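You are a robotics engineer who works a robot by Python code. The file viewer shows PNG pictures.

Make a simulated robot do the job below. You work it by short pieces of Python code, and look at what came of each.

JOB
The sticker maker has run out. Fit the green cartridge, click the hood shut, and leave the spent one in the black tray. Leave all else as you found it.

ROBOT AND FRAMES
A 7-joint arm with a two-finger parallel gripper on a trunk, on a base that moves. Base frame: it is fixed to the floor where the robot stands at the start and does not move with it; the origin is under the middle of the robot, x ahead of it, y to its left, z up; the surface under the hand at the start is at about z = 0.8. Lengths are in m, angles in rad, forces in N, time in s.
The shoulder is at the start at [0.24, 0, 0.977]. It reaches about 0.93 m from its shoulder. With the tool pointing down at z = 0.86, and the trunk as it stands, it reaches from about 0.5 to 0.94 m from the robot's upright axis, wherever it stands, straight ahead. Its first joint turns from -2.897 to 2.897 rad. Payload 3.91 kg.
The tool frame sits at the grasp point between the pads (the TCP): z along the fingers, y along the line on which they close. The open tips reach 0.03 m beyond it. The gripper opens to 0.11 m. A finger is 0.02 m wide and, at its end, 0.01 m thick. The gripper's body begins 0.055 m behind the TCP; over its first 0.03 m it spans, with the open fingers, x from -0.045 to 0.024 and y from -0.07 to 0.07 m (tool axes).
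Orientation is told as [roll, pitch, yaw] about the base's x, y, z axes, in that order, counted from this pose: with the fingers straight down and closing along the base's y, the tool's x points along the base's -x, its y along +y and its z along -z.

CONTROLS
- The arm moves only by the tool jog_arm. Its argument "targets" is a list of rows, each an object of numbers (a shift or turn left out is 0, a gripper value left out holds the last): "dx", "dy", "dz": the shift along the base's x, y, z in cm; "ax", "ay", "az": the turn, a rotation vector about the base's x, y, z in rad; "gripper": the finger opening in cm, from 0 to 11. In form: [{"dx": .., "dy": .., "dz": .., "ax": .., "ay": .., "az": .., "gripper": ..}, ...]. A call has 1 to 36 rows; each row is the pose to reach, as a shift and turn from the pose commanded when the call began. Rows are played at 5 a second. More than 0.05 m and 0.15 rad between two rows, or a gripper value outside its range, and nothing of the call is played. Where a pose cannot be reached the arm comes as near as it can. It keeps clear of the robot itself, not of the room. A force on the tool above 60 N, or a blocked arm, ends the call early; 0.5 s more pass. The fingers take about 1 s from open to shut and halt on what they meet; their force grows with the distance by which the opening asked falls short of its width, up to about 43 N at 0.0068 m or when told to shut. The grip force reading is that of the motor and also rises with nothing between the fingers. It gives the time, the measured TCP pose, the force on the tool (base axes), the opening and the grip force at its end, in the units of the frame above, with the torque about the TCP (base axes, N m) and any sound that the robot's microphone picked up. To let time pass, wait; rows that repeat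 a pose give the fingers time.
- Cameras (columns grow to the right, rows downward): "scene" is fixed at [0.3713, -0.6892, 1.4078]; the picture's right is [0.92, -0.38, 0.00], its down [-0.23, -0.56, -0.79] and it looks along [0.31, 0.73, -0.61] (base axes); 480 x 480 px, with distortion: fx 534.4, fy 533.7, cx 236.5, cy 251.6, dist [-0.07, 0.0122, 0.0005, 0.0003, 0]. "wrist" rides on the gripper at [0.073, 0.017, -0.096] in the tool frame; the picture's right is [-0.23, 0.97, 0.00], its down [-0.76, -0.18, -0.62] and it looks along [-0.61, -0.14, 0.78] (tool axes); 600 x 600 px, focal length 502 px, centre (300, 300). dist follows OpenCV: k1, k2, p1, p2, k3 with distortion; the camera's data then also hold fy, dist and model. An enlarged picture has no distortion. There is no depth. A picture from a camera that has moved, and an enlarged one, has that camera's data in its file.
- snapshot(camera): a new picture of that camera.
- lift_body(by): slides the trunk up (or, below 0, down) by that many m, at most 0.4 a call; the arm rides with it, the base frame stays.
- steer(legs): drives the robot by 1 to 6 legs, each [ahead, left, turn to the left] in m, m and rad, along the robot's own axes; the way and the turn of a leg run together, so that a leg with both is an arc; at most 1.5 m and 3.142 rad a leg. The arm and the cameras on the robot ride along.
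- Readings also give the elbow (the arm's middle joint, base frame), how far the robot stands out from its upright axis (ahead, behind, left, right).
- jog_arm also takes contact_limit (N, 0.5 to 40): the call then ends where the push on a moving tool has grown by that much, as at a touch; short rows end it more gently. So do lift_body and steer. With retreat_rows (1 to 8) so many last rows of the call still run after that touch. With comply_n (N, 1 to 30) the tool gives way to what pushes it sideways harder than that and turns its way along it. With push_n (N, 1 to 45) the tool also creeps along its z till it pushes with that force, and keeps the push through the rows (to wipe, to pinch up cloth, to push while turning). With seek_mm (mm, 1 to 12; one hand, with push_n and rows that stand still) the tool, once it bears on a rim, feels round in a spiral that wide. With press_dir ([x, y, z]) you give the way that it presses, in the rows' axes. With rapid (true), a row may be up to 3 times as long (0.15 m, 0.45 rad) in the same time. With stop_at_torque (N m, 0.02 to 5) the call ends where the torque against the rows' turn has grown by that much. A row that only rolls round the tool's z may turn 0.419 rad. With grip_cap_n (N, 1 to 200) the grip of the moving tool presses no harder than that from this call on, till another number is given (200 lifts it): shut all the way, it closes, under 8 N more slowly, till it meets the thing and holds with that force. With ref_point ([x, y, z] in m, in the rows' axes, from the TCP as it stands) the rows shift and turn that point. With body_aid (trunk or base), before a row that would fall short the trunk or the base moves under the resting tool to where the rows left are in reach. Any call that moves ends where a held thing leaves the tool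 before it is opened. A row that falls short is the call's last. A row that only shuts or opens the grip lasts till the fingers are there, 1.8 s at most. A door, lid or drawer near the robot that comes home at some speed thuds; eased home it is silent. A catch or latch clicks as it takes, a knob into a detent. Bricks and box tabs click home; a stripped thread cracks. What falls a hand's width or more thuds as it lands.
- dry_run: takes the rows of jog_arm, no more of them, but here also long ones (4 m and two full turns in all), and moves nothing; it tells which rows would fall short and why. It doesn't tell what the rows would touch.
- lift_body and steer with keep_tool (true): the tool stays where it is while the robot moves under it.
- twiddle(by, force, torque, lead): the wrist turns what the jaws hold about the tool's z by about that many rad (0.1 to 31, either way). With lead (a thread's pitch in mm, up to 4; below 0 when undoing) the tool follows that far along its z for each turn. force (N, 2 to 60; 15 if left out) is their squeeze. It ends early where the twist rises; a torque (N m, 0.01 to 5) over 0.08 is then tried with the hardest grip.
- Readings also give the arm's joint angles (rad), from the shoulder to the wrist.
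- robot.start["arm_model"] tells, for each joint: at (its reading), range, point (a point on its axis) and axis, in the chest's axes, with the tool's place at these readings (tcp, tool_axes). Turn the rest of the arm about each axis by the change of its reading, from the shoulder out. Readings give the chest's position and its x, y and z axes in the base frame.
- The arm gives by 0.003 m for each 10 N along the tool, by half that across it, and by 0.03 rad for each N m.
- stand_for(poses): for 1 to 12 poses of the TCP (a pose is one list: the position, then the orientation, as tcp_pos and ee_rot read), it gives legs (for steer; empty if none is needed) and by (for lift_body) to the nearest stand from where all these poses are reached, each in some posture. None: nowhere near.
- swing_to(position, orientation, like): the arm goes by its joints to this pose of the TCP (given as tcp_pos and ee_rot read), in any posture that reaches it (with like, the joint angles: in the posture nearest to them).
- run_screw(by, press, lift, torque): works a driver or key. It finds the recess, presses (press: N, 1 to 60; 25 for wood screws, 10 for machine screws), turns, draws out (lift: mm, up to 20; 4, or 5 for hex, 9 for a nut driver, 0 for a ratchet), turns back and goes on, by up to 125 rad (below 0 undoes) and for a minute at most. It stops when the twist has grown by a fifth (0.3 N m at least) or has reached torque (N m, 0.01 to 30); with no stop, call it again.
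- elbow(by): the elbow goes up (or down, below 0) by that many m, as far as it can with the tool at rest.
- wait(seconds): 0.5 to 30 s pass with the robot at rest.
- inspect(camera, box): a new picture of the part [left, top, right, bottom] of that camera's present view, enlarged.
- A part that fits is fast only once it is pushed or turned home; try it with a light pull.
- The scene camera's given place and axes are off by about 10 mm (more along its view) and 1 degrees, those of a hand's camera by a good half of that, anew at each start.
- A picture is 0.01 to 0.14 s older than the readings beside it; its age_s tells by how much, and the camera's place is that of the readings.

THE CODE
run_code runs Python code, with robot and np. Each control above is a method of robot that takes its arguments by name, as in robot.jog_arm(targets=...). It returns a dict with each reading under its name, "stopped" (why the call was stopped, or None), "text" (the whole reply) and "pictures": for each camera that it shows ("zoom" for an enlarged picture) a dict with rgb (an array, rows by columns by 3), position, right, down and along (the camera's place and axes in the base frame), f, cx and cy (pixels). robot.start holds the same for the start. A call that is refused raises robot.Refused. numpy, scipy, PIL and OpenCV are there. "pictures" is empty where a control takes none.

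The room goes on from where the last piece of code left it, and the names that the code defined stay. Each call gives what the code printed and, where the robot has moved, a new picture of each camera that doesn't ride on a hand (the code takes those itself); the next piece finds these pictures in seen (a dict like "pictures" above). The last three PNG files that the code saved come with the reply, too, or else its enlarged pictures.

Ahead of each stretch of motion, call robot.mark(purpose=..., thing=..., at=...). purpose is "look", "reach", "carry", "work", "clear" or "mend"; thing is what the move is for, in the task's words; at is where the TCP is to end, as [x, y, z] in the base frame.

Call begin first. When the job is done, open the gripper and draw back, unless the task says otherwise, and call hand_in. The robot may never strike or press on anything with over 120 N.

Request:
begin()

```text
The code runs in /workdir/runs/start0.
time: 0.0
tcp_pos: [0.455, -0.3189, 0.9845]
ee_rot: [-0.001, 0.001, -0.002]
ft_force: [-0.2, -0.3, 0.4]
moment: [0.03, -0.04, -0.03]
gripper_width: 0.1101
gripper_force: 0.1
joint angles: [-0.117, 1.873, 1.159, 2.035, 1.107, 1.78, 1.112]
elbow: [0.5819, 0.0085, 1.0981]
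trunk travel left (down, up): [-0.492, 0.19]
robot x, y, heading: [-0.0007, -0.0035, 0.001]
stands out: [0.655, 0.34, 0.34, 0.389]
chest position: [0.1394, 0.0005, 0.9785]
chest axes: [[1.0, 0.0, 0.0], [0.0, 1.0, 0.0], [0.0, 0.0, 1.0]]
at 0 s; pictures: scene
```

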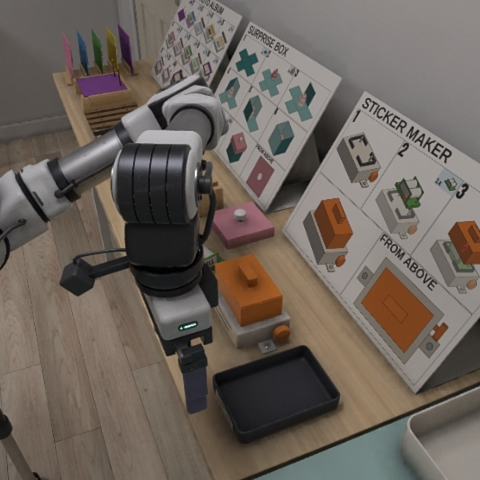

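```python
from PIL import Image
def save(p,name): Image.fromarray(p['rgb']).save(name)
print(robot.start.keys())
r=robot.inspect(camera="scene",box=[280,80,480,280]); save(r['pictures']['zoom'],'a.png')
r=robot.inspect(camera="scene",box=[180,220,340,380]); save(r['pictures']['zoom'],'b.png')
r=robot.snapshot(camera="wrist"); save(r['pictures']['wrist'],'c.png'); w0=r['pictures']['wrist']
print({k:v for k,v in w0.items() if k!='rgb'})
print(robot.start['arm_model'])
```

```text
dict_keys(['stopped', 'text', 'time', 'tcp_pos', 'ee_rot', 'ft_force', 'moment', 'gripper_width', 'gripper_force', 'joint angles', 'elbow', 'trunk travel left (down, up)', 'robot x, y, heading', 'stands out', 'chest position', 'chest axes', 'pictures', 'arm_model'])
{'position': array([ 0.3819, -0.3029,  1.0791]), 'right': array([ 2.279e-01,  9.737e-01, -6.000e-04]), 'down': array([ 0.7614, -0.1779,  0.6234]), 'along': array([ 0.6069, -0.1425, -0.782 ]), 'f': 501.6, 'cx': 300.0, 'cy': 300.0, 'age_s': 0.095}
{'at': [-0.11746, 1.87309, 1.15855, 2.03418, 1.10706, 1.78111, 1.11195], 'range': [[-2.86234, 2.86234], [-1.15192, 2.16421], [-2.56563, 2.56563], [0.03491, 2.56563], [-2.86234, 2.86234], [-2.00713, 2.00713], [-3.00197, 3.00197]], 'point': [[0.1, 0.0, 0.1], [0.1, 0.0, 0.0], [0.2024, 0.0121, 0.0321], [0.4409, 0.0077, 0.1206], [0.4207, -0.1043, 0.1602], [0.3145, -0.3189, 0.2114], [0.3145, -0.3189, 0.1414]], 'axis': [[0.0, 0.0, -1.0], [0.1172, -0.9931, 0.0], [0.9481, 0.1119, 0.2976], [0.3178, -0.366, -0.8747], [-0.4338, -0.8764, 0.2092], [0.8962, -0.4436, -0.0002], [-0.0004, -0.0003, -1.0]], 'slides': [False, False, False, False, False, False, False], 'tcp': [0.3144, -0.3189, 0.0064], 'tool_axes': [[-1.0, 0.0008, 0.0004], [0.0008, 1.0, -0.0003], [-0.0004, -0.0003, -1.0]]}
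at 0 s; pictures: a.png, b.png, c.png
```

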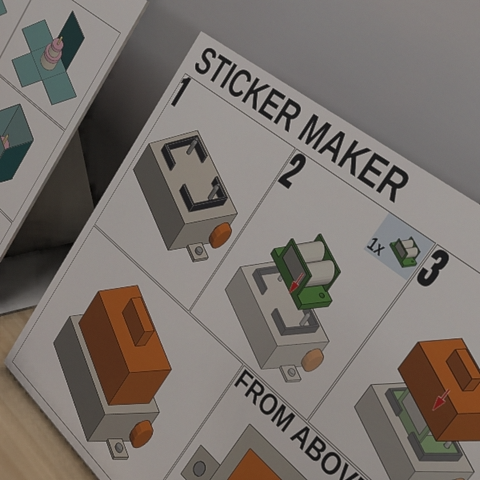

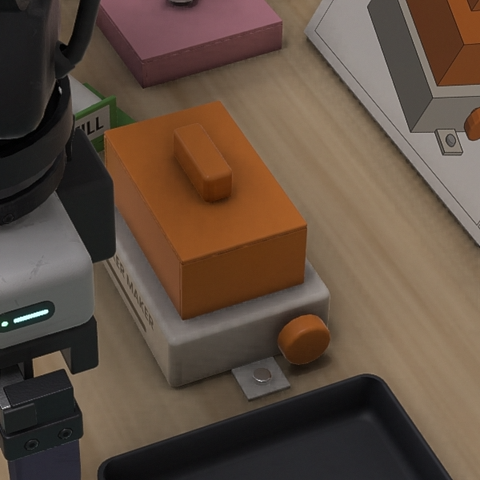

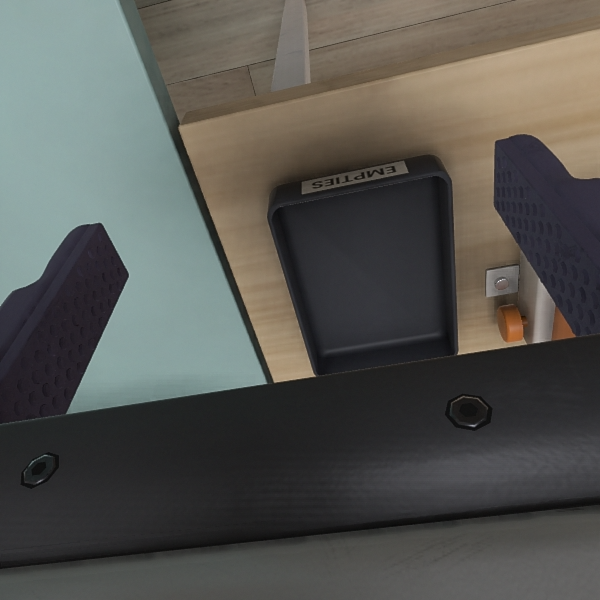

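```python
r=robot.inspect(camera="scene",box=[325,120,405,200]); save(r['pictures']['zoom'],'a.png')
r=robot.inspect(camera="scene",box=[362,165,442,245]); save(r['pictures']['zoom'],'b.png')
r=robot.inspect(camera="scene",box=[340,220,480,380]); save(r['pictures']['zoom'],'c.png')
s0=robot.start['pictures']['scene']; print({k:v for k,v in s0.items() if k!='rgb'})
print({k:v for k,v in r['pictures']['zoom'].items() if k!='rgb'})
```

```text
{'position': array([ 0.3713, -0.6892,  1.4078]), 'right': array([ 0.9231, -0.3846,  0.    ]), 'down': array([-0.234 , -0.5617, -0.7936]), 'along': array([ 0.3052,  0.7325, -0.6085]), 'f': 534.4, 'cx': 236.5, 'cy': 251.6, 'fy': 533.7, 'dist': array([-0.07  ,  0.0122,  0.0005,  0.0003,  0.    ]), 'model': 'radial', 'age_s': 0.122}
{'position': array([ 0.3713, -0.6892,  1.4078]), 'right': array([ 0.9231, -0.3846,  0.    ]), 'down': array([-0.234 , -0.5617, -0.7936]), 'along': array([ 0.3052,  0.7325, -0.6085]), 'f': 1573.3, 'cx': -277.8, 'cy': 94.7, 'age_s': 0.122}
at 0 s; pictures: a.png, b.png, c.png
```

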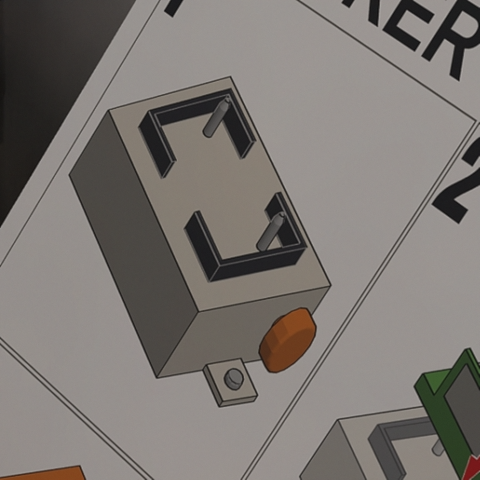

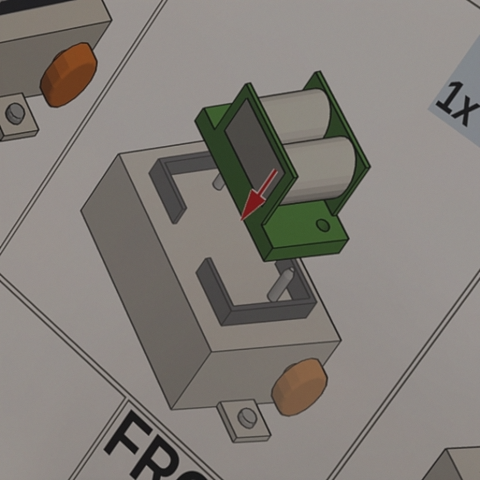

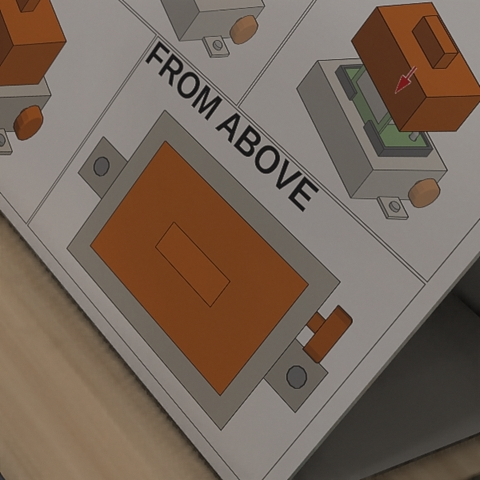

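```python
import cv2
from scipy.spatial.transform import Rotation as Rot
np.set_printoptions(precision=4,suppress=True)
def ray(p,u,v):
    if 'dist' in p:
        K=np.array([[p['f'],0,p['cx']],[0,p['fy'],p['cy']],[0,0,1]])
        x,y=cv2.undistortPoints(np.array([[[u,v]]],float),K,np.array(p['dist']))[0,0]
    else:
        x=(u-p['cx'])/p['f']; y=(v-p['cy'])/p['f']
    d=x*np.array(p['right'])+y*np.array(p['down'])+np.array(p['along'])
    return np.array(p['position']),d/np.linalg.norm(d)
def onz(p,u,v,z):
    o,d=ray(p,u,v); return o+d*(z-o[2])/d[2]
def tri(*obs):
    A=np.zeros((3,3));b=np.zeros(3);R=[]
    for p,u,v in obs:
        o,d=ray(p,u,v);M=np.eye(3)-np.outer(d,d);A+=M;b+=M@o;R.append((M,o))
    X=np.linalg.solve(A,b)
    return X,[round(float(np.linalg.norm(M@(X-o))),4) for M,o in R]
def proj(p,X):
    d=np.array(X)-p['position'];z=d@p['along'];x=d@p['right']/z;y=d@p['down']/z
    if 'dist' in p:
        k1,k2,p1,p2,k3=p['dist'];r2=x*x+y*y;s=1+k1*r2+k2*r2*r2
        x,y=x*s+2*p1*x*y+p2*(r2+2*x*x),y*s+p1*(r2+2*y*y)+2*p2*x*y
    return np.array([p['f']*x+p['cx'],p.get('fy',p['f'])*y+p['cy']])
def zoom(cam,box,name=None):
    p=robot.inspect(camera=cam,box=box)['pictures']['zoom']
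    if name: save(p,name)
    return p
zs=zoom('scene',[180,220,340,380],'a.png')
print('screw',tri((zs,262,375),(w0,502,283)))
print('tab corner',tri((zs,249,400),(w0,486,269)),tri((zs,291,387),(w0,486,296)))
zt=zoom('scene',[200,320,360,480],'b.png')
zc=zoom('scene',[170,170,290,290],'c.png')
print('table corner',onz(w0,180,125,0.8), onz(w0,600,29,0.8))
for z in (0.86,0.87,0.88,0.89,0.9):
    print(z,[onz(zs,*q,z) for q in [(105,130),(219,101),(307,224),(181,261)]])
print('base', onz(zs,172,389,0.8),onz(zs,329,338,0.8))
```

```text
screw (array([ 0.6167, -0.2113,  0.8111]), [0.0092, 0.0092])
tab corner (array([ 0.6045, -0.2214,  0.8087]), [0.0093, 0.0093]) (array([ 0.6281, -0.2212,  0.8081]), [0.0089, 0.0089])
table corner [ 0.462  -0.3904  0.8   ] [ 0.4647 -0.1692  0.8   ]
0.86 [array([ 0.6011, -0.0458,  0.86  ]), array([ 0.6696, -0.0461,  0.86  ]), array([ 0.6692, -0.1573,  0.86  ]), array([ 0.5991, -0.1577,  0.86  ])]
0.87 [array([ 0.5969, -0.0575,  0.87  ]), array([ 0.6641, -0.0578,  0.87  ]), array([ 0.6638, -0.167 ,  0.87  ]), array([ 0.5949, -0.1674,  0.87  ])]
0.88 [array([ 0.5927, -0.0693,  0.88  ]), array([ 0.6587, -0.0695,  0.88  ]), array([ 0.6583, -0.1767,  0.88  ]), array([ 0.5907, -0.1771,  0.88  ])]
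0.89 [array([ 0.5885, -0.081 ,  0.89  ]), array([ 0.6532, -0.0813,  0.89  ]), array([ 0.6529, -0.1864,  0.89  ]), array([ 0.5866, -0.1868,  0.89  ])]
0.9 [array([ 0.5843, -0.0928,  0.9   ]), array([ 0.6478, -0.093 ,  0.9   ]), array([ 0.6474, -0.1961,  0.9   ]), array([ 0.5824, -0.1965,  0.9   ])]
base [ 0.5833 -0.1839  0.8   ] [ 0.6728 -0.1829  0.8   ]
at 0 s; pictures: a.png, b.png, c.png
```

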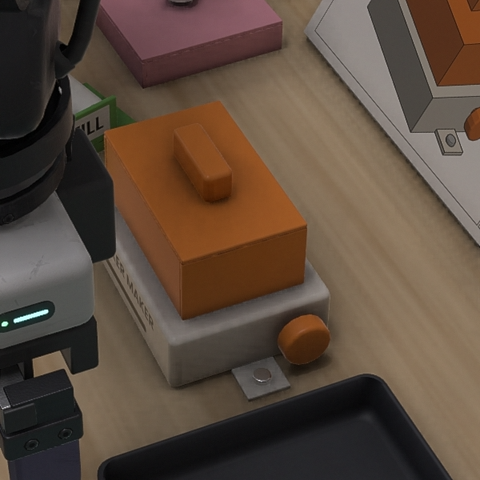

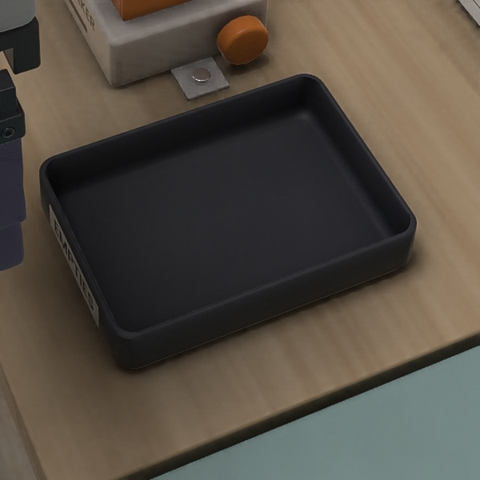

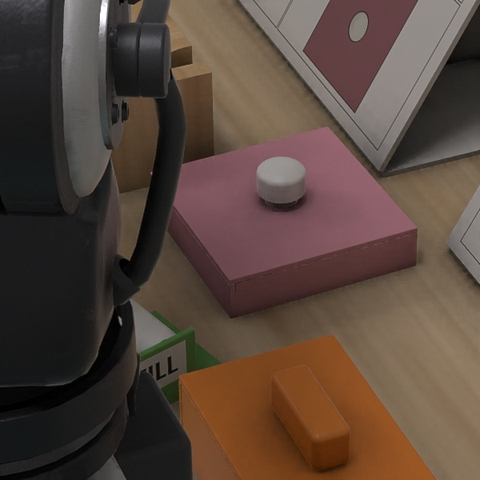

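```python
P0=np.array(robot.start['tcp_pos'])
def row(p,yaw,P=P0,y0=0):
    d=(np.array(p)-P)*100
    return dict(dx=d[0],dy=d[1],dz=d[2],az=yaw-y0)
for s,g in((-1,0),(1,3.1)):
    y=s*np.pi/2
    r=robot.dry_run(targets=[row([0.62,-0.13,0.99],y),row([0.62,-0.13,0.9],y),row([0.62,-0.13,0.98],y),row([0.52,-0.13,0.98],y),row([0.52,-0.13,0.87],y),row([0.62,-0.13,0.87],y),row([0.6,-0.3,0.95],y),row([0.6,-0.3,0.84],y),row([0.6,-0.15,0.95],y),row([0.58,0.04,0.95],g),row([0.58,0.04,0.84],g),row([0.62,-0.13,0.95],y)])
    print(s,r['text'])
print(proj(s0,w0['position']))
print([onz(zc,*q,z) for q,z in[((193,328),0.84),((222,363),0.81)]])
print('tray',[onz(zt,*q,0.825) for q in[(38,160),(312,68),(421,225),(120,345)]])
print('card',onz(s0,283,233,0.8),onz(s0,415,392,0.8))
print('pink',onz(zc,231,317,0.8),onz(zc,416,265,0.8))
```

```text
-1 would fall short: row 1, 2, 3, 4, 6, 7, 8, 9, 10, 12 (row 1: joint 6, 7 at its end (1 is at the shoulder); short by 0.028 m and 0.175 rad; another posture of the arm reaches the last pose; with body_aid the robot looks for a place from which the rows are in reach)
1 every row is in reach
[ 84.9196 296.7756]
[array([0.6262, 0.0056, 0.84  ]), array([0.6424, 0.0131, 0.81  ])]
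tray [array([ 0.525 , -0.2321,  0.825 ]), array([ 0.6717, -0.2303,  0.825 ]), array([ 0.6716, -0.3333,  0.825 ]), array([ 0.5224, -0.3374,  0.825 ])]
card [0.7833 0.0628 0.8   ] [ 0.7828 -0.3533  0.8   ]
pink [0.6637 0.0556 0.8   ] [0.7626 0.0598 0.8   ]
at 0 s; pictures: scene
```

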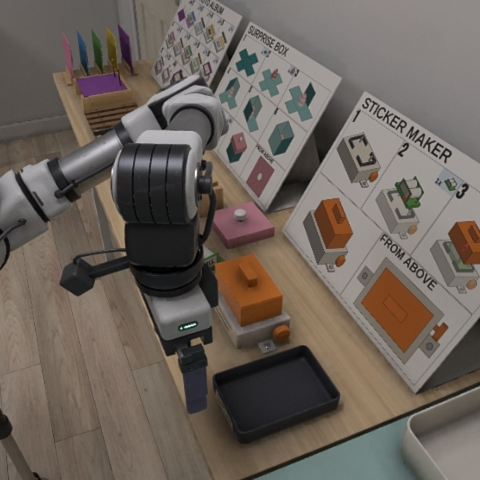

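```python
S={'r':robot.start}
R0=np.diag([-1.,1,-1])
def Rtool(r): return Rot.from_euler('xyz',r['ee_rot']).as_matrix()@R0
def show(r):
    print('t',r['time'],'pos',r['tcp_pos'],'rot',r['ee_rot'],'F',r['ft_force'],'M',r['moment'],'w',r['gripper_width'],'gf',r['gripper_force'],'stop',r['stopped'])
    extra=[l for l in r['text'].split('\n') if not l.startswith(('time','tcp_pos','ee_rot','ft_force','moment','gripper_','chest','stands','robot x','trunk'))]
    print('  ',' | '.join(extra))
def rows_for(pts,yaw=None,grip=None,v=0.035,w=0.13,blend=0.03,turn=(0,1),gr=(0,1),rp=(0,0),nmin=2):
    r=S['r'];p0=np.array(r['tcp_pos']);Ra=Rot.from_euler('xyz',r['ee_rot'])
    P=[p0]+[np.array(p,float) for p in pts]
    Q=[P[0]]
    for i in range(1,len(P)-1):
        a,b,c=P[i-1],P[i],P[i+1];la,lc=np.linalg.norm(a-b),np.linalg.norm(c-b)
        s=b+(a-b)/la*min(blend,la/2);e=b+(c-b)/lc*min(blend,lc/2)
        Q+=[(1-t)**2*s+2*t*(1-t)*b+t*t*e for t in np.linspace(0,1,12)]
    Q=np.array(Q+[P[-1]]);L=np.r_[0,np.cumsum(np.linalg.norm(np.diff(Q,axis=0),axis=1))]
    rv=np.zeros(3) if yaw is None else (Rot.from_euler('xyz',[rp[0],rp[1],yaw])*Ra.inv()).as_rotvec()
    g0=r['gripper_width']*100
    for n in range(nmin,37):
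        t=np.arange(n+1)/n;a=0.2
        s=np.where(t<a,t*t/(2*a),np.where(t>1-a,1-a-(1-t)**2/(2*a),t-a/2))/(1-a)
        X=np.stack([np.interp(s*L[-1],L,Q[:,k]) for k in range(3)],1)
        u=np.clip((s-turn[0])/(turn[1]-turn[0]),0,1)
        if np.linalg.norm(np.diff(X,axis=0),axis=1).max()<=v and np.diff(u).max()*np.linalg.norm(rv)<=w: break
    ug=np.clip((s-gr[0])/(gr[1]-gr[0]),0,1)
    rows=[]
    for i in range(1,n+1):
        d=(X[i]-p0)*100;q=rv*u[i]
        ro=dict(dx=float(d[0]),dy=float(d[1]),dz=float(d[2]),ax=float(q[0]),ay=float(q[1]),az=float(q[2]))
        if grip is not None: ro['gripper']=float(np.clip(g0+(grip-g0)*ug[i],0,11))
        rows.append(ro)
    return rows
def jog(rows,**k):
    r=robot.jog_arm(targets=rows,**k);S['r']=r;show(r);return r
def go(pts,yaw=None,grip=None,opts={},**k): return jog(rows_for(pts,yaw,grip,**k),**opts)
W={}
def wshot(name):
    p=robot.snapshot(camera='wrist')['pictures']['wrist'];p['r']=S['r'];W[name]=p;save(p,name+'.png');return p
w0['r']=robot.start;W['w0']=w0
robot.mark(purpose='reach',thing='hood',at=[0.62,-0.125,0.905])
r=go([[0.612,-0.185,0.985]],yaw=np.pi/2,grip=8)
print(r['pictures'].keys())
w1=wshot('w1')
```

```text
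t 3.9 pos [0.6121, -0.1853, 0.9841] rot [0.0, -0.001, 1.569] F [-0.5, -0.9, -1.0] M [-0.01, 0.03, 0.01] w 0.0801 gf 0.1 stop None
   joint angles: [-0.616, 1.981, 1.264, 1.936, 1.077, 1.688, 0.159] | elbow: [0.5266, 0.1609, 1.132] | joints allow a turn about the tool's z of: [2.967, -3.142]
dict_keys([])
at 4 s; pictures: scene, w1.png
```

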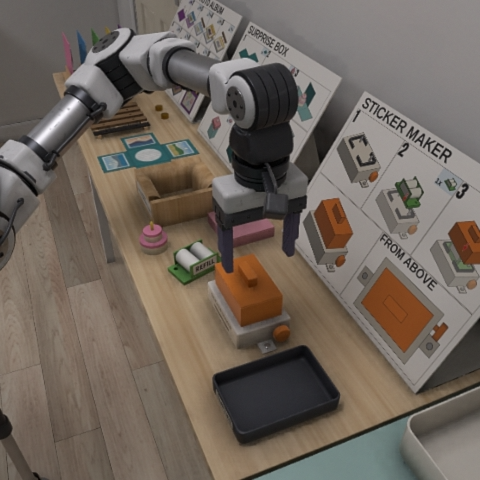

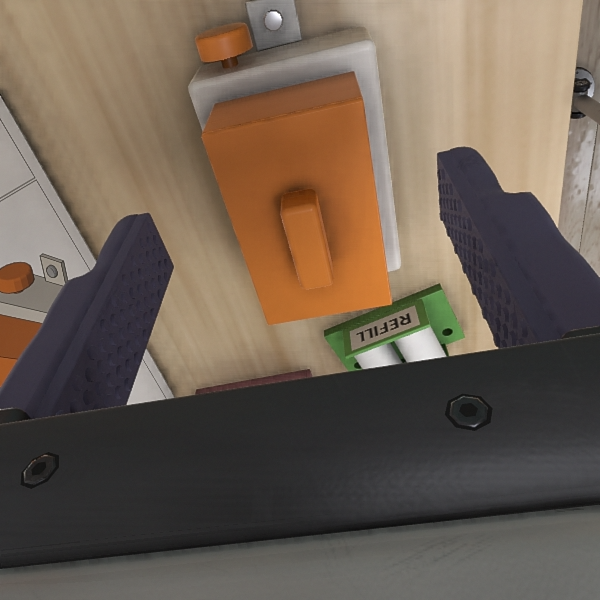

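```python
z1=zoom('wrist',[160,40,460,340],'a.png');z1['r']=S['r']
zg=zoom('scene',[155,220,235,300],'b.png')
z1b=zoom('wrist',[225,0,325,100],'c.png');z1b['r']=S['r']
print('screw',tri((w1,273,19),(w0,502,283)))
print('tab corners',tri((w1,257,50),(w0,518,292)),tri((w1,301,40),(w0,519,265)))
for z in (0.87,0.88,0.89):
    print(z,[onz(w1,*q,z) for q in [(391,304),(269,324),(202,134),(363,100)]])
# fingertips in tool frame
for p,pts in ((w0,[(101,223),(129,276),(496,140),(494,205)]),(w1,[(149,213),(173,265),(438,152),(439,215)])):
    Rt=Rtool(p['r']);t=np.array(p['r']['tcp_pos'])
    print([Rt.T@(onz(p,*q,t[2]-0.03)-t) for q in pts])
```

```text
screw (array([ 0.6175, -0.2145,  0.798 ]), [0.0011, 0.0011])
tab corners (array([ 0.6294, -0.2027,  0.7965]), [0.0009, 0.0009]) (array([ 0.6063, -0.2022,  0.7955]), [0.0006, 0.0006])
0.87 [array([ 0.5854, -0.0802,  0.87  ]), array([ 0.6534, -0.0815,  0.87  ]), array([ 0.6524, -0.1916,  0.87  ]), array([ 0.5837, -0.1898,  0.87  ])]
0.88 [array([ 0.5858, -0.0887,  0.88  ]), array([ 0.6505, -0.0899,  0.88  ]), array([ 0.6496, -0.1947,  0.88  ]), array([ 0.5842, -0.193 ,  0.88  ])]
0.89 [array([ 0.5862, -0.0971,  0.89  ]), array([ 0.6477, -0.0983,  0.89  ]), array([ 0.6469, -0.1979,  0.89  ]), array([ 0.5847, -0.1962,  0.89  ])]
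[array([ 0.0162, -0.0552,  0.0301]), array([-0.0027, -0.0555,  0.0301]), array([0.0156, 0.0534, 0.03  ]), array([-0.0031,  0.0531,  0.0299])]
[array([ 0.0147, -0.0396,  0.03  ]), array([-0.0036, -0.0398,  0.03  ]), array([0.0141, 0.0412, 0.03  ]), array([-0.0047,  0.0403,  0.03  ])]
at 4 s; pictures: a.png, b.png, c.png
```

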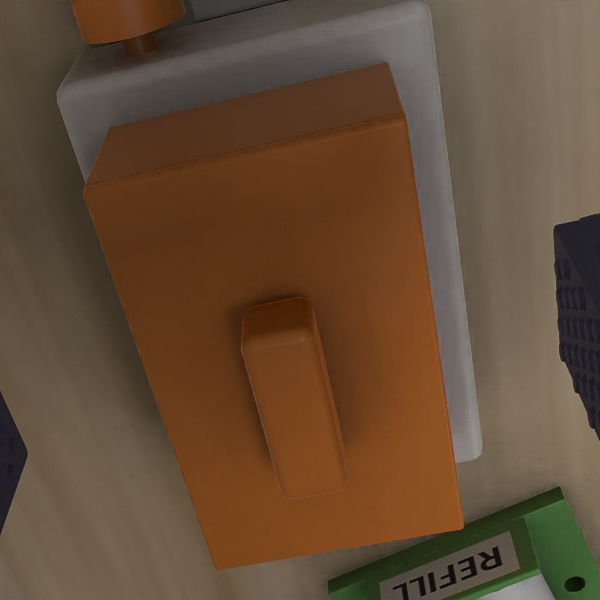

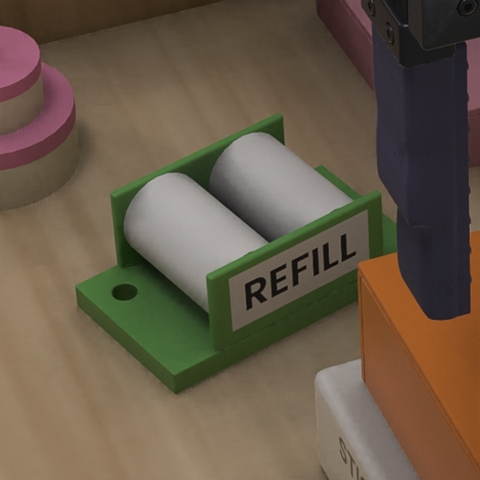

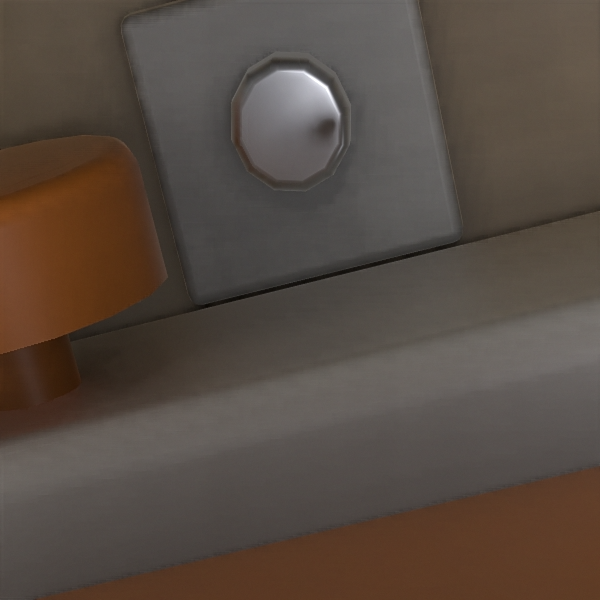

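```python
def mosaic(name,n=3):
    s=600//n;im=np.zeros((600*n,600*n,3),np.uint8)
    for i in range(n):
        for j in range(n):
            if i*s>=420: continue
            p=zoom('wrist',[j*s,i*s,(j+1)*s,(i+1)*s]);im[i*600:(i+1)*600,j*600:(j+1)*600]=p['rgb']
            if i==0 and j==0: q=dict(p)
    q['rgb']=im;q['r']=S['r'];W[name]=q;return q
m1=mosaic('m1');print({k:v for k,v in m1.items() if k not in('rgb','r')})
r=go([[0.618,-0.14,0.952]],yaw=np.pi/2,grip=5)
w2=wshot('w2');m2=mosaic('m2')
```

```text
{'position': array([ 0.5943, -0.2577,  1.0805]), 'right': array([-0.9733,  0.2295,  0.001 ]), 'down': array([0.18  , 0.7608, 0.6236]), 'along': array([ 0.1422,  0.6071, -0.7818]), 'f': 1504.7, 'cx': 900.0, 'cy': 900.0, 'age_s': 0.093}
t 4.8 pos [0.6166, -0.1403, 0.9523] rot [0.0, -0.001, 1.569] F [1.0, 0.3, -0.4] M [0.02, 0.02, 0.0] w 0.0499 gf 0.1 stop None
   joint angles: [-0.744, 1.916, 1.281, 2.03, 1.133, 1.663, 0.215] | elbow: [0.5115, 0.2023, 1.1094] | joints allow a turn about the tool's z of: [2.793, -3.316]
at 5 s; pictures: scene, w2.png
```

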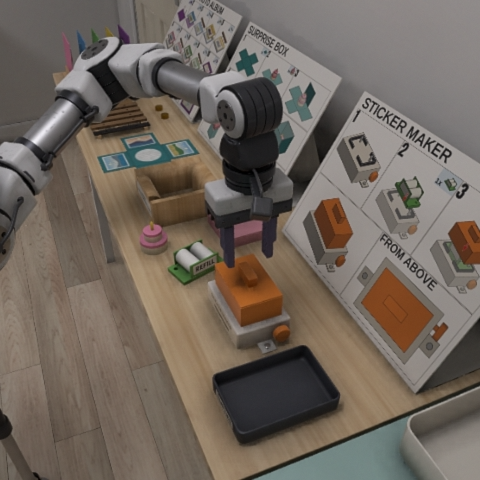

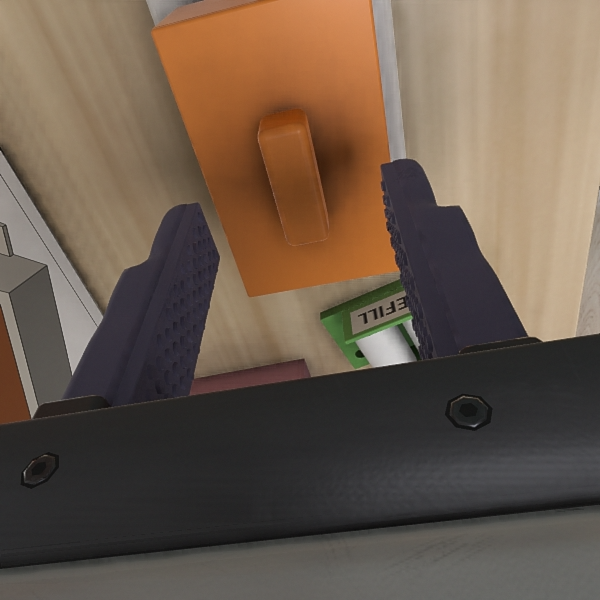

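```python
def crops(items,name,h=45,k=4,cols=4,gain=1.0):
    from PIL import ImageDraw
    n=len(items);rows=(n+cols-1)//cols;s=2*h*k
    out=Image.new('RGB',(s*min(n,cols),s*rows))
    for i,(p,u,v) in enumerate(items):
        M=np.array([[k,0,s/2-k*(u-0.5)-0.5],[0,k,s/2-k*(v-0.5)-0.5]],float)
        a=cv2.warpAffine(p['rgb'],M,(s,s),flags=cv2.INTER_CUBIC)
        im=Image.fromarray(np.clip(a*gain,0,255).astype(np.uint8));d=ImageDraw.Draw(im)
        c=s//2
        for a0,a1 in((4,16),(-16,-4)):
            d.line([c+a0,c,c+a1,c],fill=(0,255,255));d.line([c,c+a0,c,c+a1],fill=(0,255,255))
        d.text((4,4),f'{u:.0f},{v:.0f}',fill=(0,255,255));d.rectangle([0,0,s-1,s-1],outline=(255,255,255))
        out.paste(im,((i%cols)*s,(i//cols)*s))
    out.save(name)
crops([(m1,269*3,324*3),(m1,202*3,134*3),(m1,324*3,331*3),(m1,311*3,369*3),(m2,249*3,297*3),(m2,152*3,32*3),(m2,320*3,313*3),(m2,304*3,359*3)],'a.png',h=35,gain=1.4)
print(tri((w1,269,324),(w2,249,297)),tri((w1,202,134),(w2,152,32)))
print(tri((w1,324,331),(w2,320,313)),tri((w1,311,369),(w2,304,359)))
print('handle',tri((z1,315,495),(w2,309,243)))
Image.fromarray(m2['rgb'][:1200,300:1500]).save('b.png')
```

```text
(array([ 0.6531, -0.0812,  0.8692]), [0.0005, 0.0005]) (array([ 0.6524, -0.191 ,  0.8678]), [0.0006, 0.0006])
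(array([ 0.6324, -0.0159,  0.8103]), [0.0007, 0.0007]) (array([0.6528, 0.0315, 0.7995]), [0.0003, 0.0003])
handle (array([ 0.6176, -0.119 ,  0.8949]), [0.0008, 0.0008])
at 5 s; pictures: a.png, b.png
```

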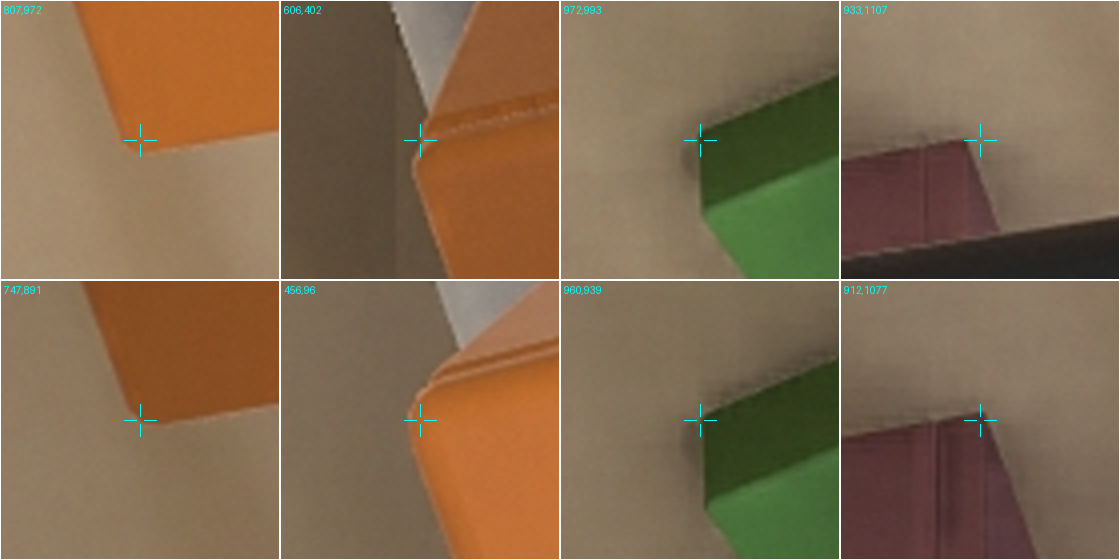

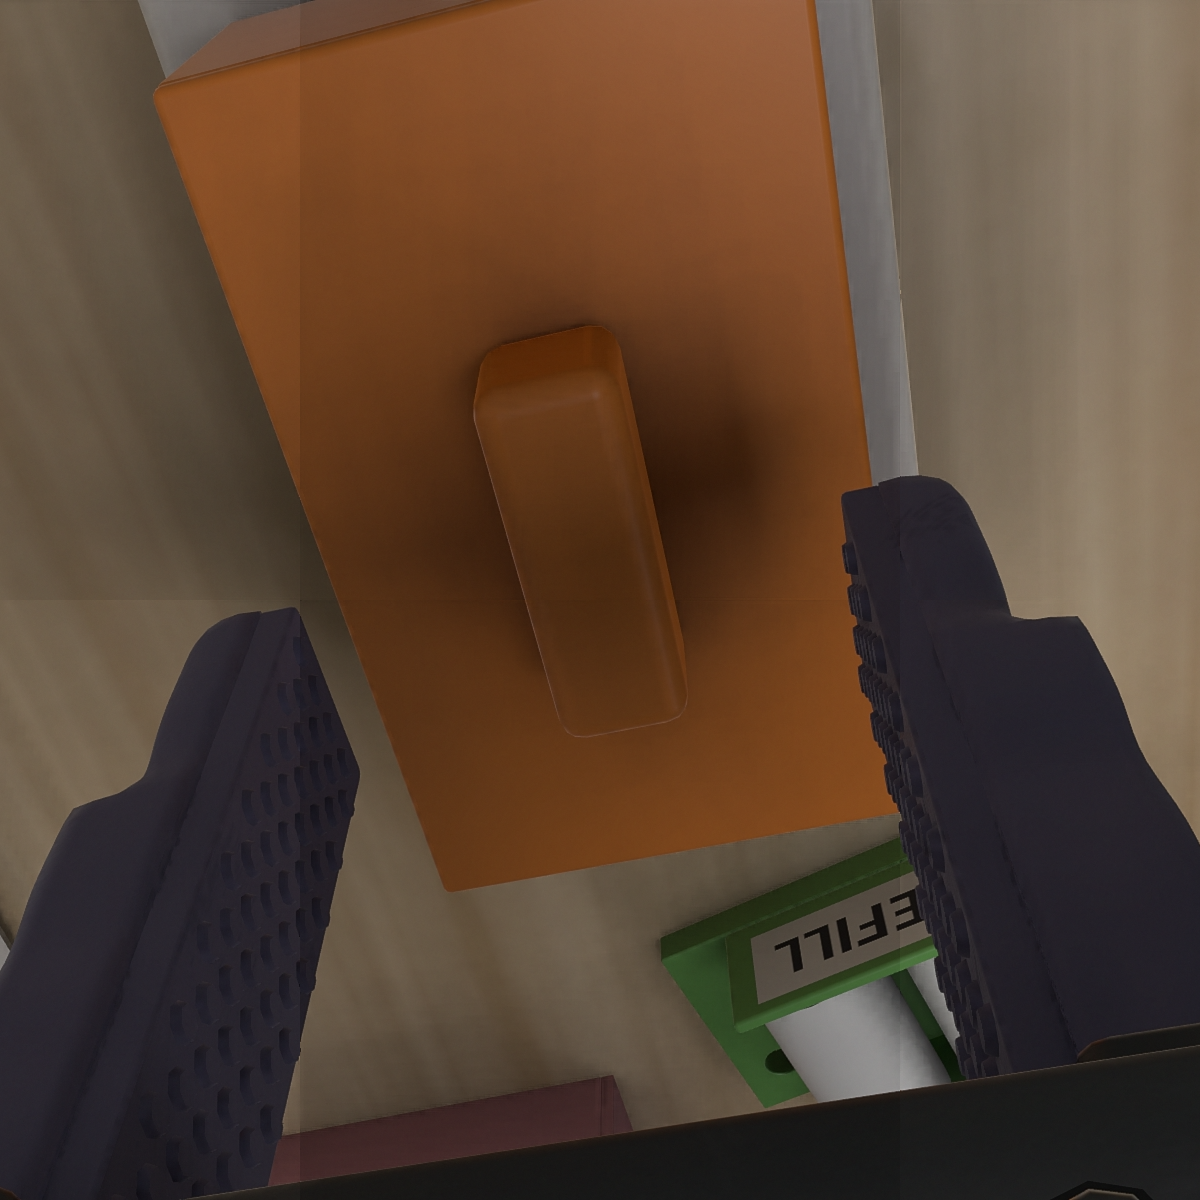

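```python
zf2=zoom('scene',[205,225,295,315],'a.png');zf2['r']=S['r']
Image.fromarray(np.clip(zf2['rgb']*1.4,0,255).astype(np.uint8)).resize((960,960),Image.BICUBIC).save('a.png')
zh2=zoom('scene',[215,275,305,365])
Image.fromarray(np.clip(zh2['rgb']*1.4,0,255).astype(np.uint8)).resize((960,960),Image.BICUBIC).save('b.png')
Image.fromarray(np.clip(m1['rgb'][:1200,300:1500]*1.3,0,255).astype(np.uint8)).save('c.png')
```

```text
at 5 s; pictures: a.png, b.png, c.png
```

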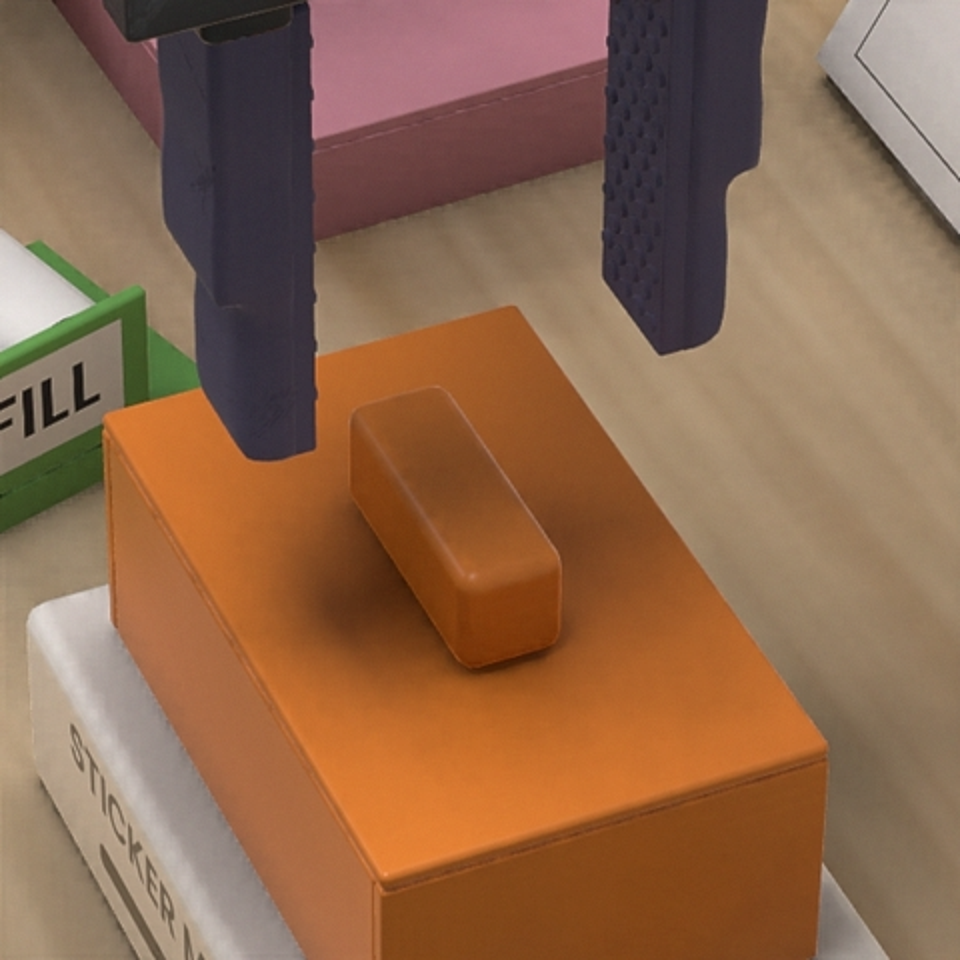

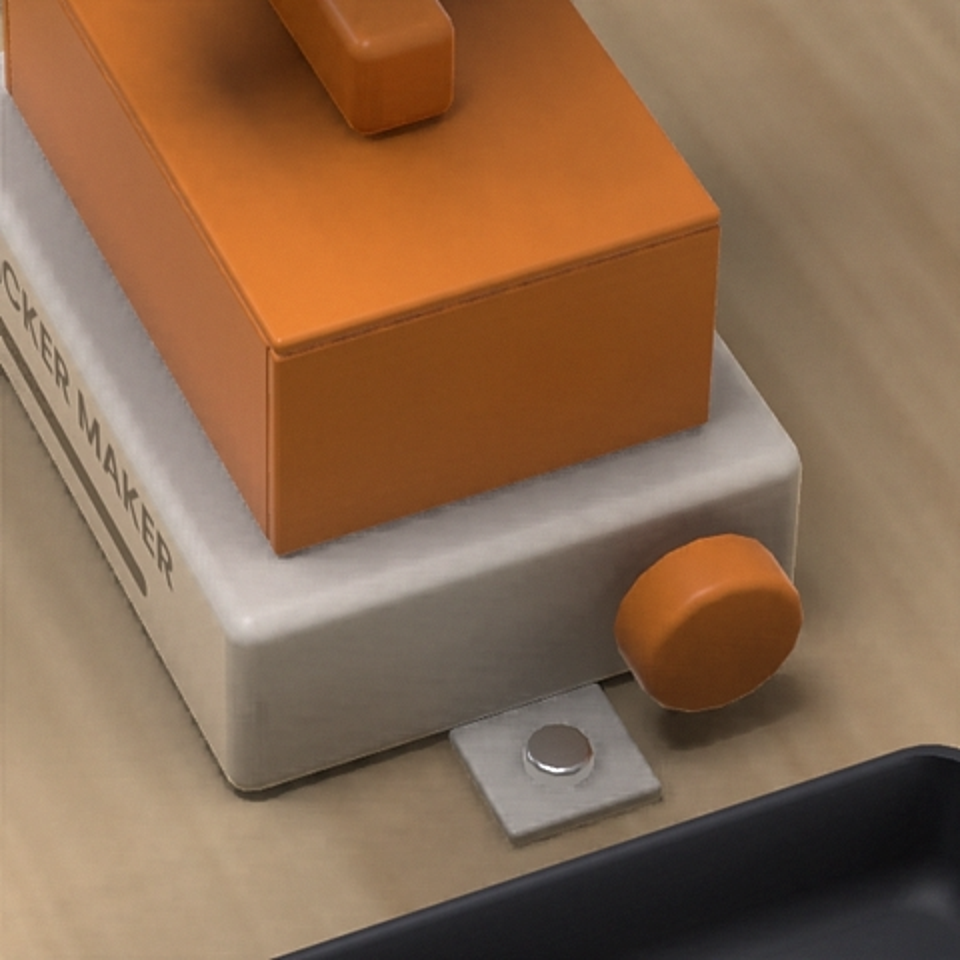

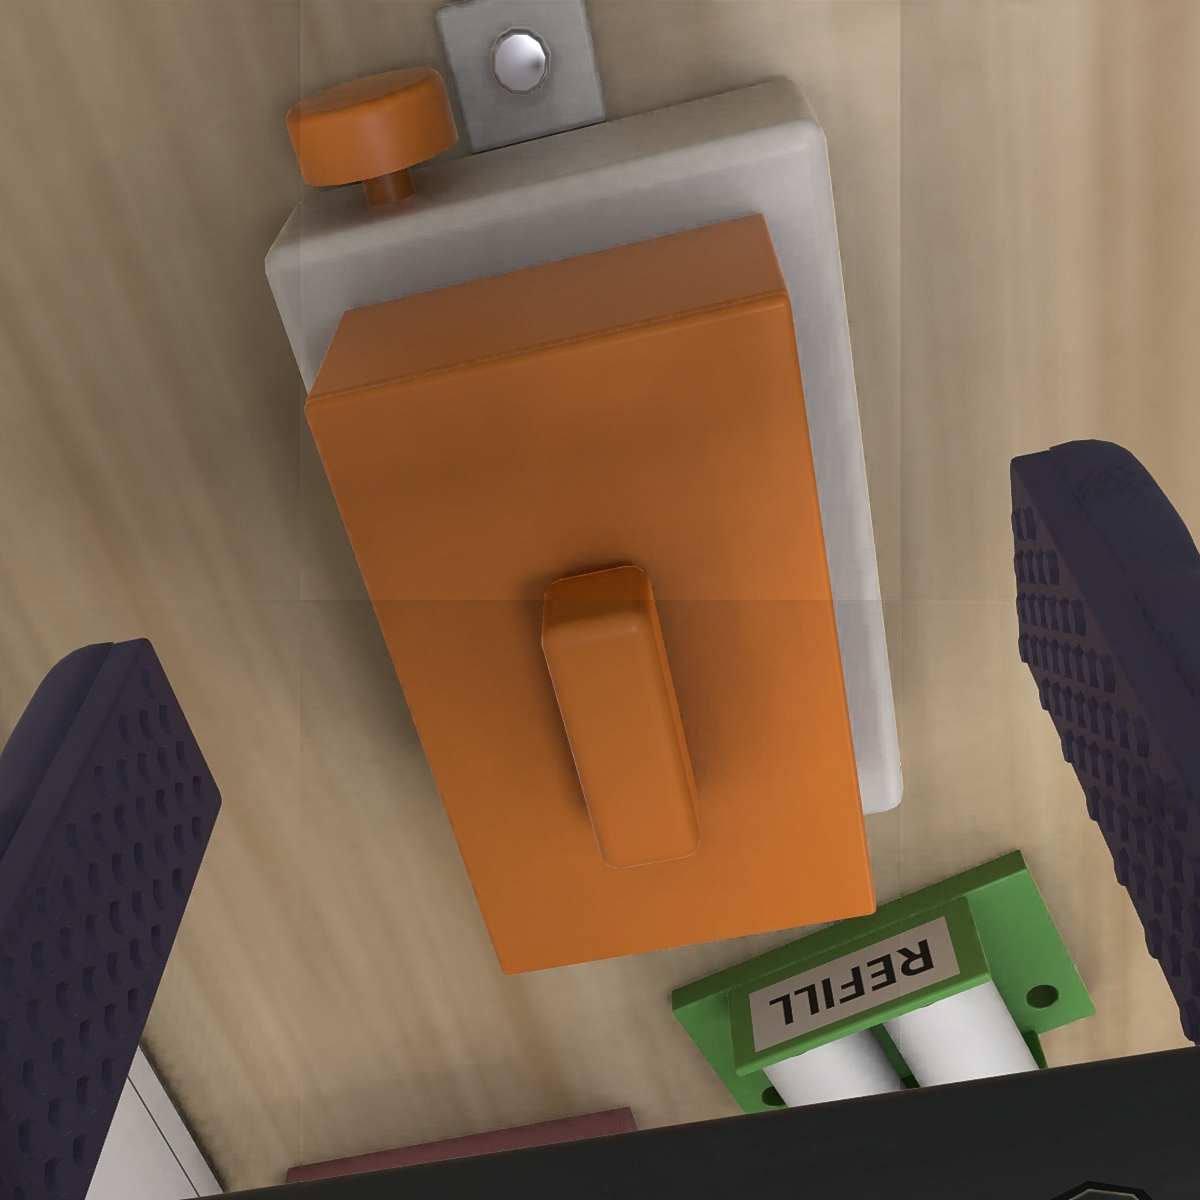

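```python
from scipy.optimize import least_squares
CAL=np.zeros(12)
def is_wrist(p): return abs(p['position'][2]-1.4078)>1e-3
def cor(p,c=None):
    c=CAL if c is None else c
    q=dict(p);A=np.stack([p['right'],p['down'],p['along']],1)
    if is_wrist(p):
        Rt=Rtool(p['r']);q['position']=p['position']+Rt@c[0:3];A=Rot.from_rotvec(Rt@c[3:6]).as_matrix()@A
    else:
        q['position']=p['position']+c[6:9];A=Rot.from_rotvec(c[9:12]).as_matrix()@A
    q['right'],q['down'],q['along']=A.T;return q
OBS={
 'screw':[(m1,821,61),(w0,502.5,283.5),(zh2,279,373.5)],
 'tabA':[(m1,772,153),(zh2,299,342),(w0,518.5,292.5)],
 'tabB':[(m1,906,121),(zh2,224.5,366),(w0,519.5,265.5)],
 'tabC':[(m1,735,5),(zh2,331,394),(w0,486.5,296.5)],
 'hFR':[(m1,1090,296),(zf2,191,440)],
 'hBR':[(m1,604,406),(zf2,414.5,373),(m2,453,92)],
 'hBL':[(m1,804,976),(zf2,257,152),(m2,745,893)],
 'hFL':[(m1,1176,913),(zf2,51,207)],
 'hFRb':[(m1,1063,213),(zh2,139,278)],
 'hBRb':[(m1,645,311),(zh2,354.5,211)],
 'ghole':[(m1,1342,997),(zg,124.5,292.5)],
 'gc1':[(m1,1396,1014),(zg,76,287)],
 'gc2':[(m1,1319,850),(zg,176,393)],
 'gc3':[(m1,972,991),(m2,961,938)],
 'gtop':[(m1,1037,1076),(m2,1035,1032),(zg,377,190),(zf2,68,142.5)],
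 'gc4':[(m2,1065,1108),(zf2,20,120),(zg,323,165)],
 'glab':[(m1,1055,1051),(m2,1058,1005),(zg,368,208)],
 'glab2':[(m1,1261,974),(zg,229,279)],
 'pink':[(m1,930,1107),(m2,913,1075),(zc,231,317)],
}
# finger corners: (pic,u,v,sx,sy)
FO=[(m1,448,638,1,-1),(m1,522,800,-1,-1),(m1,1311,458,1,1),(m2,597,607,1,-1),(m2,660,772,-1,-1),(m2,1141,493,1,1),
    (zf2,330,177.5,1,-1),(zf2,301.5,139,-1,-1),(zf2,158,224.5,1,1),(w0,101.5,223,1,-1),(w0,129.5,276.5,-1,-1),(w0,495.5,140.5,1,1)]
def calib(extra=None):
    global CAL,PTS
    names=list(OBS);X0=np.concatenate([tri(*[(cor(p),u,v) for p,u,v in OBS[n]])[0] for n in names])
    def perp(p,u,v,X):
        z=(X-p['position'])@p['along'];return (proj(p,X)-[u,v])*z/p['f']
    def f(x):
        c=x[:12];a,b,L=x[12:15];X=dict(zip(names,x[15:].reshape(-1,3)));res=[];cache={}
        def C(p):
            if id(p) not in cache: cache[id(p)]=cor(p,c)
            return cache[id(p)]
        for n in names:
            for p,u,v in OBS[n]: res+=list(perp(C(p),u,v,X[n])/0.0005)
        for p,u,v,sx,sy in FO:
            r=p['r'];Y=np.array(r['tcp_pos'])+Rtool(r)@[sx*a,sy*(r['gripper_width']/2+b),L]
            res+=list(perp(C(p),u,v,Y)/0.0005)
        res+=list(c[:3]/0.004)+list(c[3:6]/0.008)+list(c[6:9]/0.008)+list(c[9:12]/0.014)+[(a-0.0095)/0.001,b/0.001,(L-0.03)/0.001]
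        zz=np.array([X[n][2] for n in('hFR','hBR','hBL','hFL')]);res+=list((zz-zz.mean())/0.0003)
        res+=list((X['hFR']-X['hFRb'])[:2]/0.0004)+list((X['hBR']-X['hBRb'])[:2]/0.0004)+[(X['pink'][2]-X['gc2'][2])/0.0005,(X['gc3'][2]-X['gc2'][2])/0.0005]
        return np.array(res)
    s=least_squares(f,np.r_[CAL,0.0095,0,0.03,X0],loss='soft_l1',x_scale=0.001)
    CAL=s.x[:12];PTS=dict(zip(names,s.x[15:].reshape(-1,3)))
    sd=np.sqrt(np.diag(np.linalg.inv(s.jac.T@s.jac)))
    print('cal',CAL,'\nsd',sd[:15],'finger',s.x[12:15],'rms',np.sqrt(np.mean(s.fun**2)),'max',np.abs(s.fun).max())
    for i,n in enumerate(names): print(n,PTS[n],sd[15+3*i:18+3*i])
calib()
H=np.array([PTS[n] for n in('hFR','hBR','hBL','hFL')]);print(H.mean(0),np.arctan2(*((H[3]-H[0]+H[2]-H[1])[[0,1]]*[-1,1])))
```

```text
cal [-0.0045 -0.0031 -0.0018 -0.0109  0.0001 -0.0163  0.0076 -0.0072  0.0093
 -0.009   0.0249  0.0039] 
sd [0.0007 0.0008 0.0014 0.0047 0.0031 0.0039 0.0049 0.0036 0.0057 0.0053
 0.0051 0.0047 0.0002 0.0003 0.001 ] finger [0.0095 0.0005 0.0302] rms 0.7169946522069873 max 4.477011408229482
screw [ 0.6162 -0.2112  0.8069] [0.0009 0.0007 0.0023]
tabA [ 0.6281 -0.1994  0.8042] [0.001  0.0007 0.0024]
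tabB [ 0.6048 -0.1995  0.804 ] [0.0008 0.0007 0.0023]
tabC [ 0.6279 -0.2212  0.8039] [0.001  0.0007 0.0023]
hFR [ 0.5836 -0.1881  0.8785] [0.0004 0.0006 0.0016]
hBR [ 0.6504 -0.1878  0.8784] [0.0008 0.0006 0.0016]
hBL [ 0.65   -0.0818  0.8785] [0.0008 0.0012 0.0017]
hFL [ 0.5835 -0.0812  0.8785] [0.0005 0.0011 0.0017]
hFRb [ 0.5835 -0.1882  0.838 ] [0.0005 0.0006 0.0021]
hBRb [ 0.6503 -0.1878  0.8371] [0.0009 0.0007 0.002 ]
ghole [0.5418 0.0108 0.8113] [0.0008 0.0029 0.0036]
gc1 [0.5293 0.0184 0.8121] [0.0008 0.003  0.0037]
gc2 [ 0.544  -0.0307  0.8052] [0.0007 0.0024 0.0036]
gc3 [ 0.6297 -0.0058  0.8052] [0.001  0.0028 0.0036]
gtop [ 0.6164 -0.0052  0.8371] [0.0008 0.0031 0.0034]
gc4 [0.6151 0.041  0.8138] [0.001  0.0041 0.0042]
glab [ 0.6111 -0.012   0.8371] [0.0008 0.0029 0.0034]
glab2 [ 0.564  -0.0245  0.8362] [0.0006 0.0026 0.0032]
pink [0.6483 0.0319 0.8053] [0.0013 0.0034 0.0036]
[ 0.6169 -0.1347  0.8785] 0.002732154966052326
at 5 s; pictures: none, as the robot has not moved
```

```python
robot.mark(purpose='reach',thing='hood',at=[0.617,-0.1347,0.91])
r=go([[0.617,-0.1347,0.93],[0.617,-0.1347,0.9095]],yaw=np.pi/2,grip=3.2,v=0.012,opts=dict(contact_limit=6))
w3=wshot('w3');m3=mosaic('m3')
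zf3=zoom('scene',[205,225,295,315]);zf3['r']=S['r']
def big(p,name,g=1.4,s=960): Image.fromarray(np.clip(p['rgb']*g,0,255).astype(np.uint8)).resize((s,s),Image.BICUBIC).save(name)
big(zf3,'a.png')
```

```text
t 7.2 pos [0.6176, -0.135, 0.9096] rot [-0.001, -0.001, 1.576] F [-0.1, 0.2, -0.6] M [0.0, 0.01, -0.03] w 0.0311 gf 0.1 stop None
   joint angles: [-0.757, 1.868, 1.356, 2.084, 1.208, 1.606, 0.201] | elbow: [0.5109, 0.2094, 1.0915] | joints allow a turn about the tool's z of: [2.793, -3.316]
at 7 s; pictures: scene, w3.png, a.png
```

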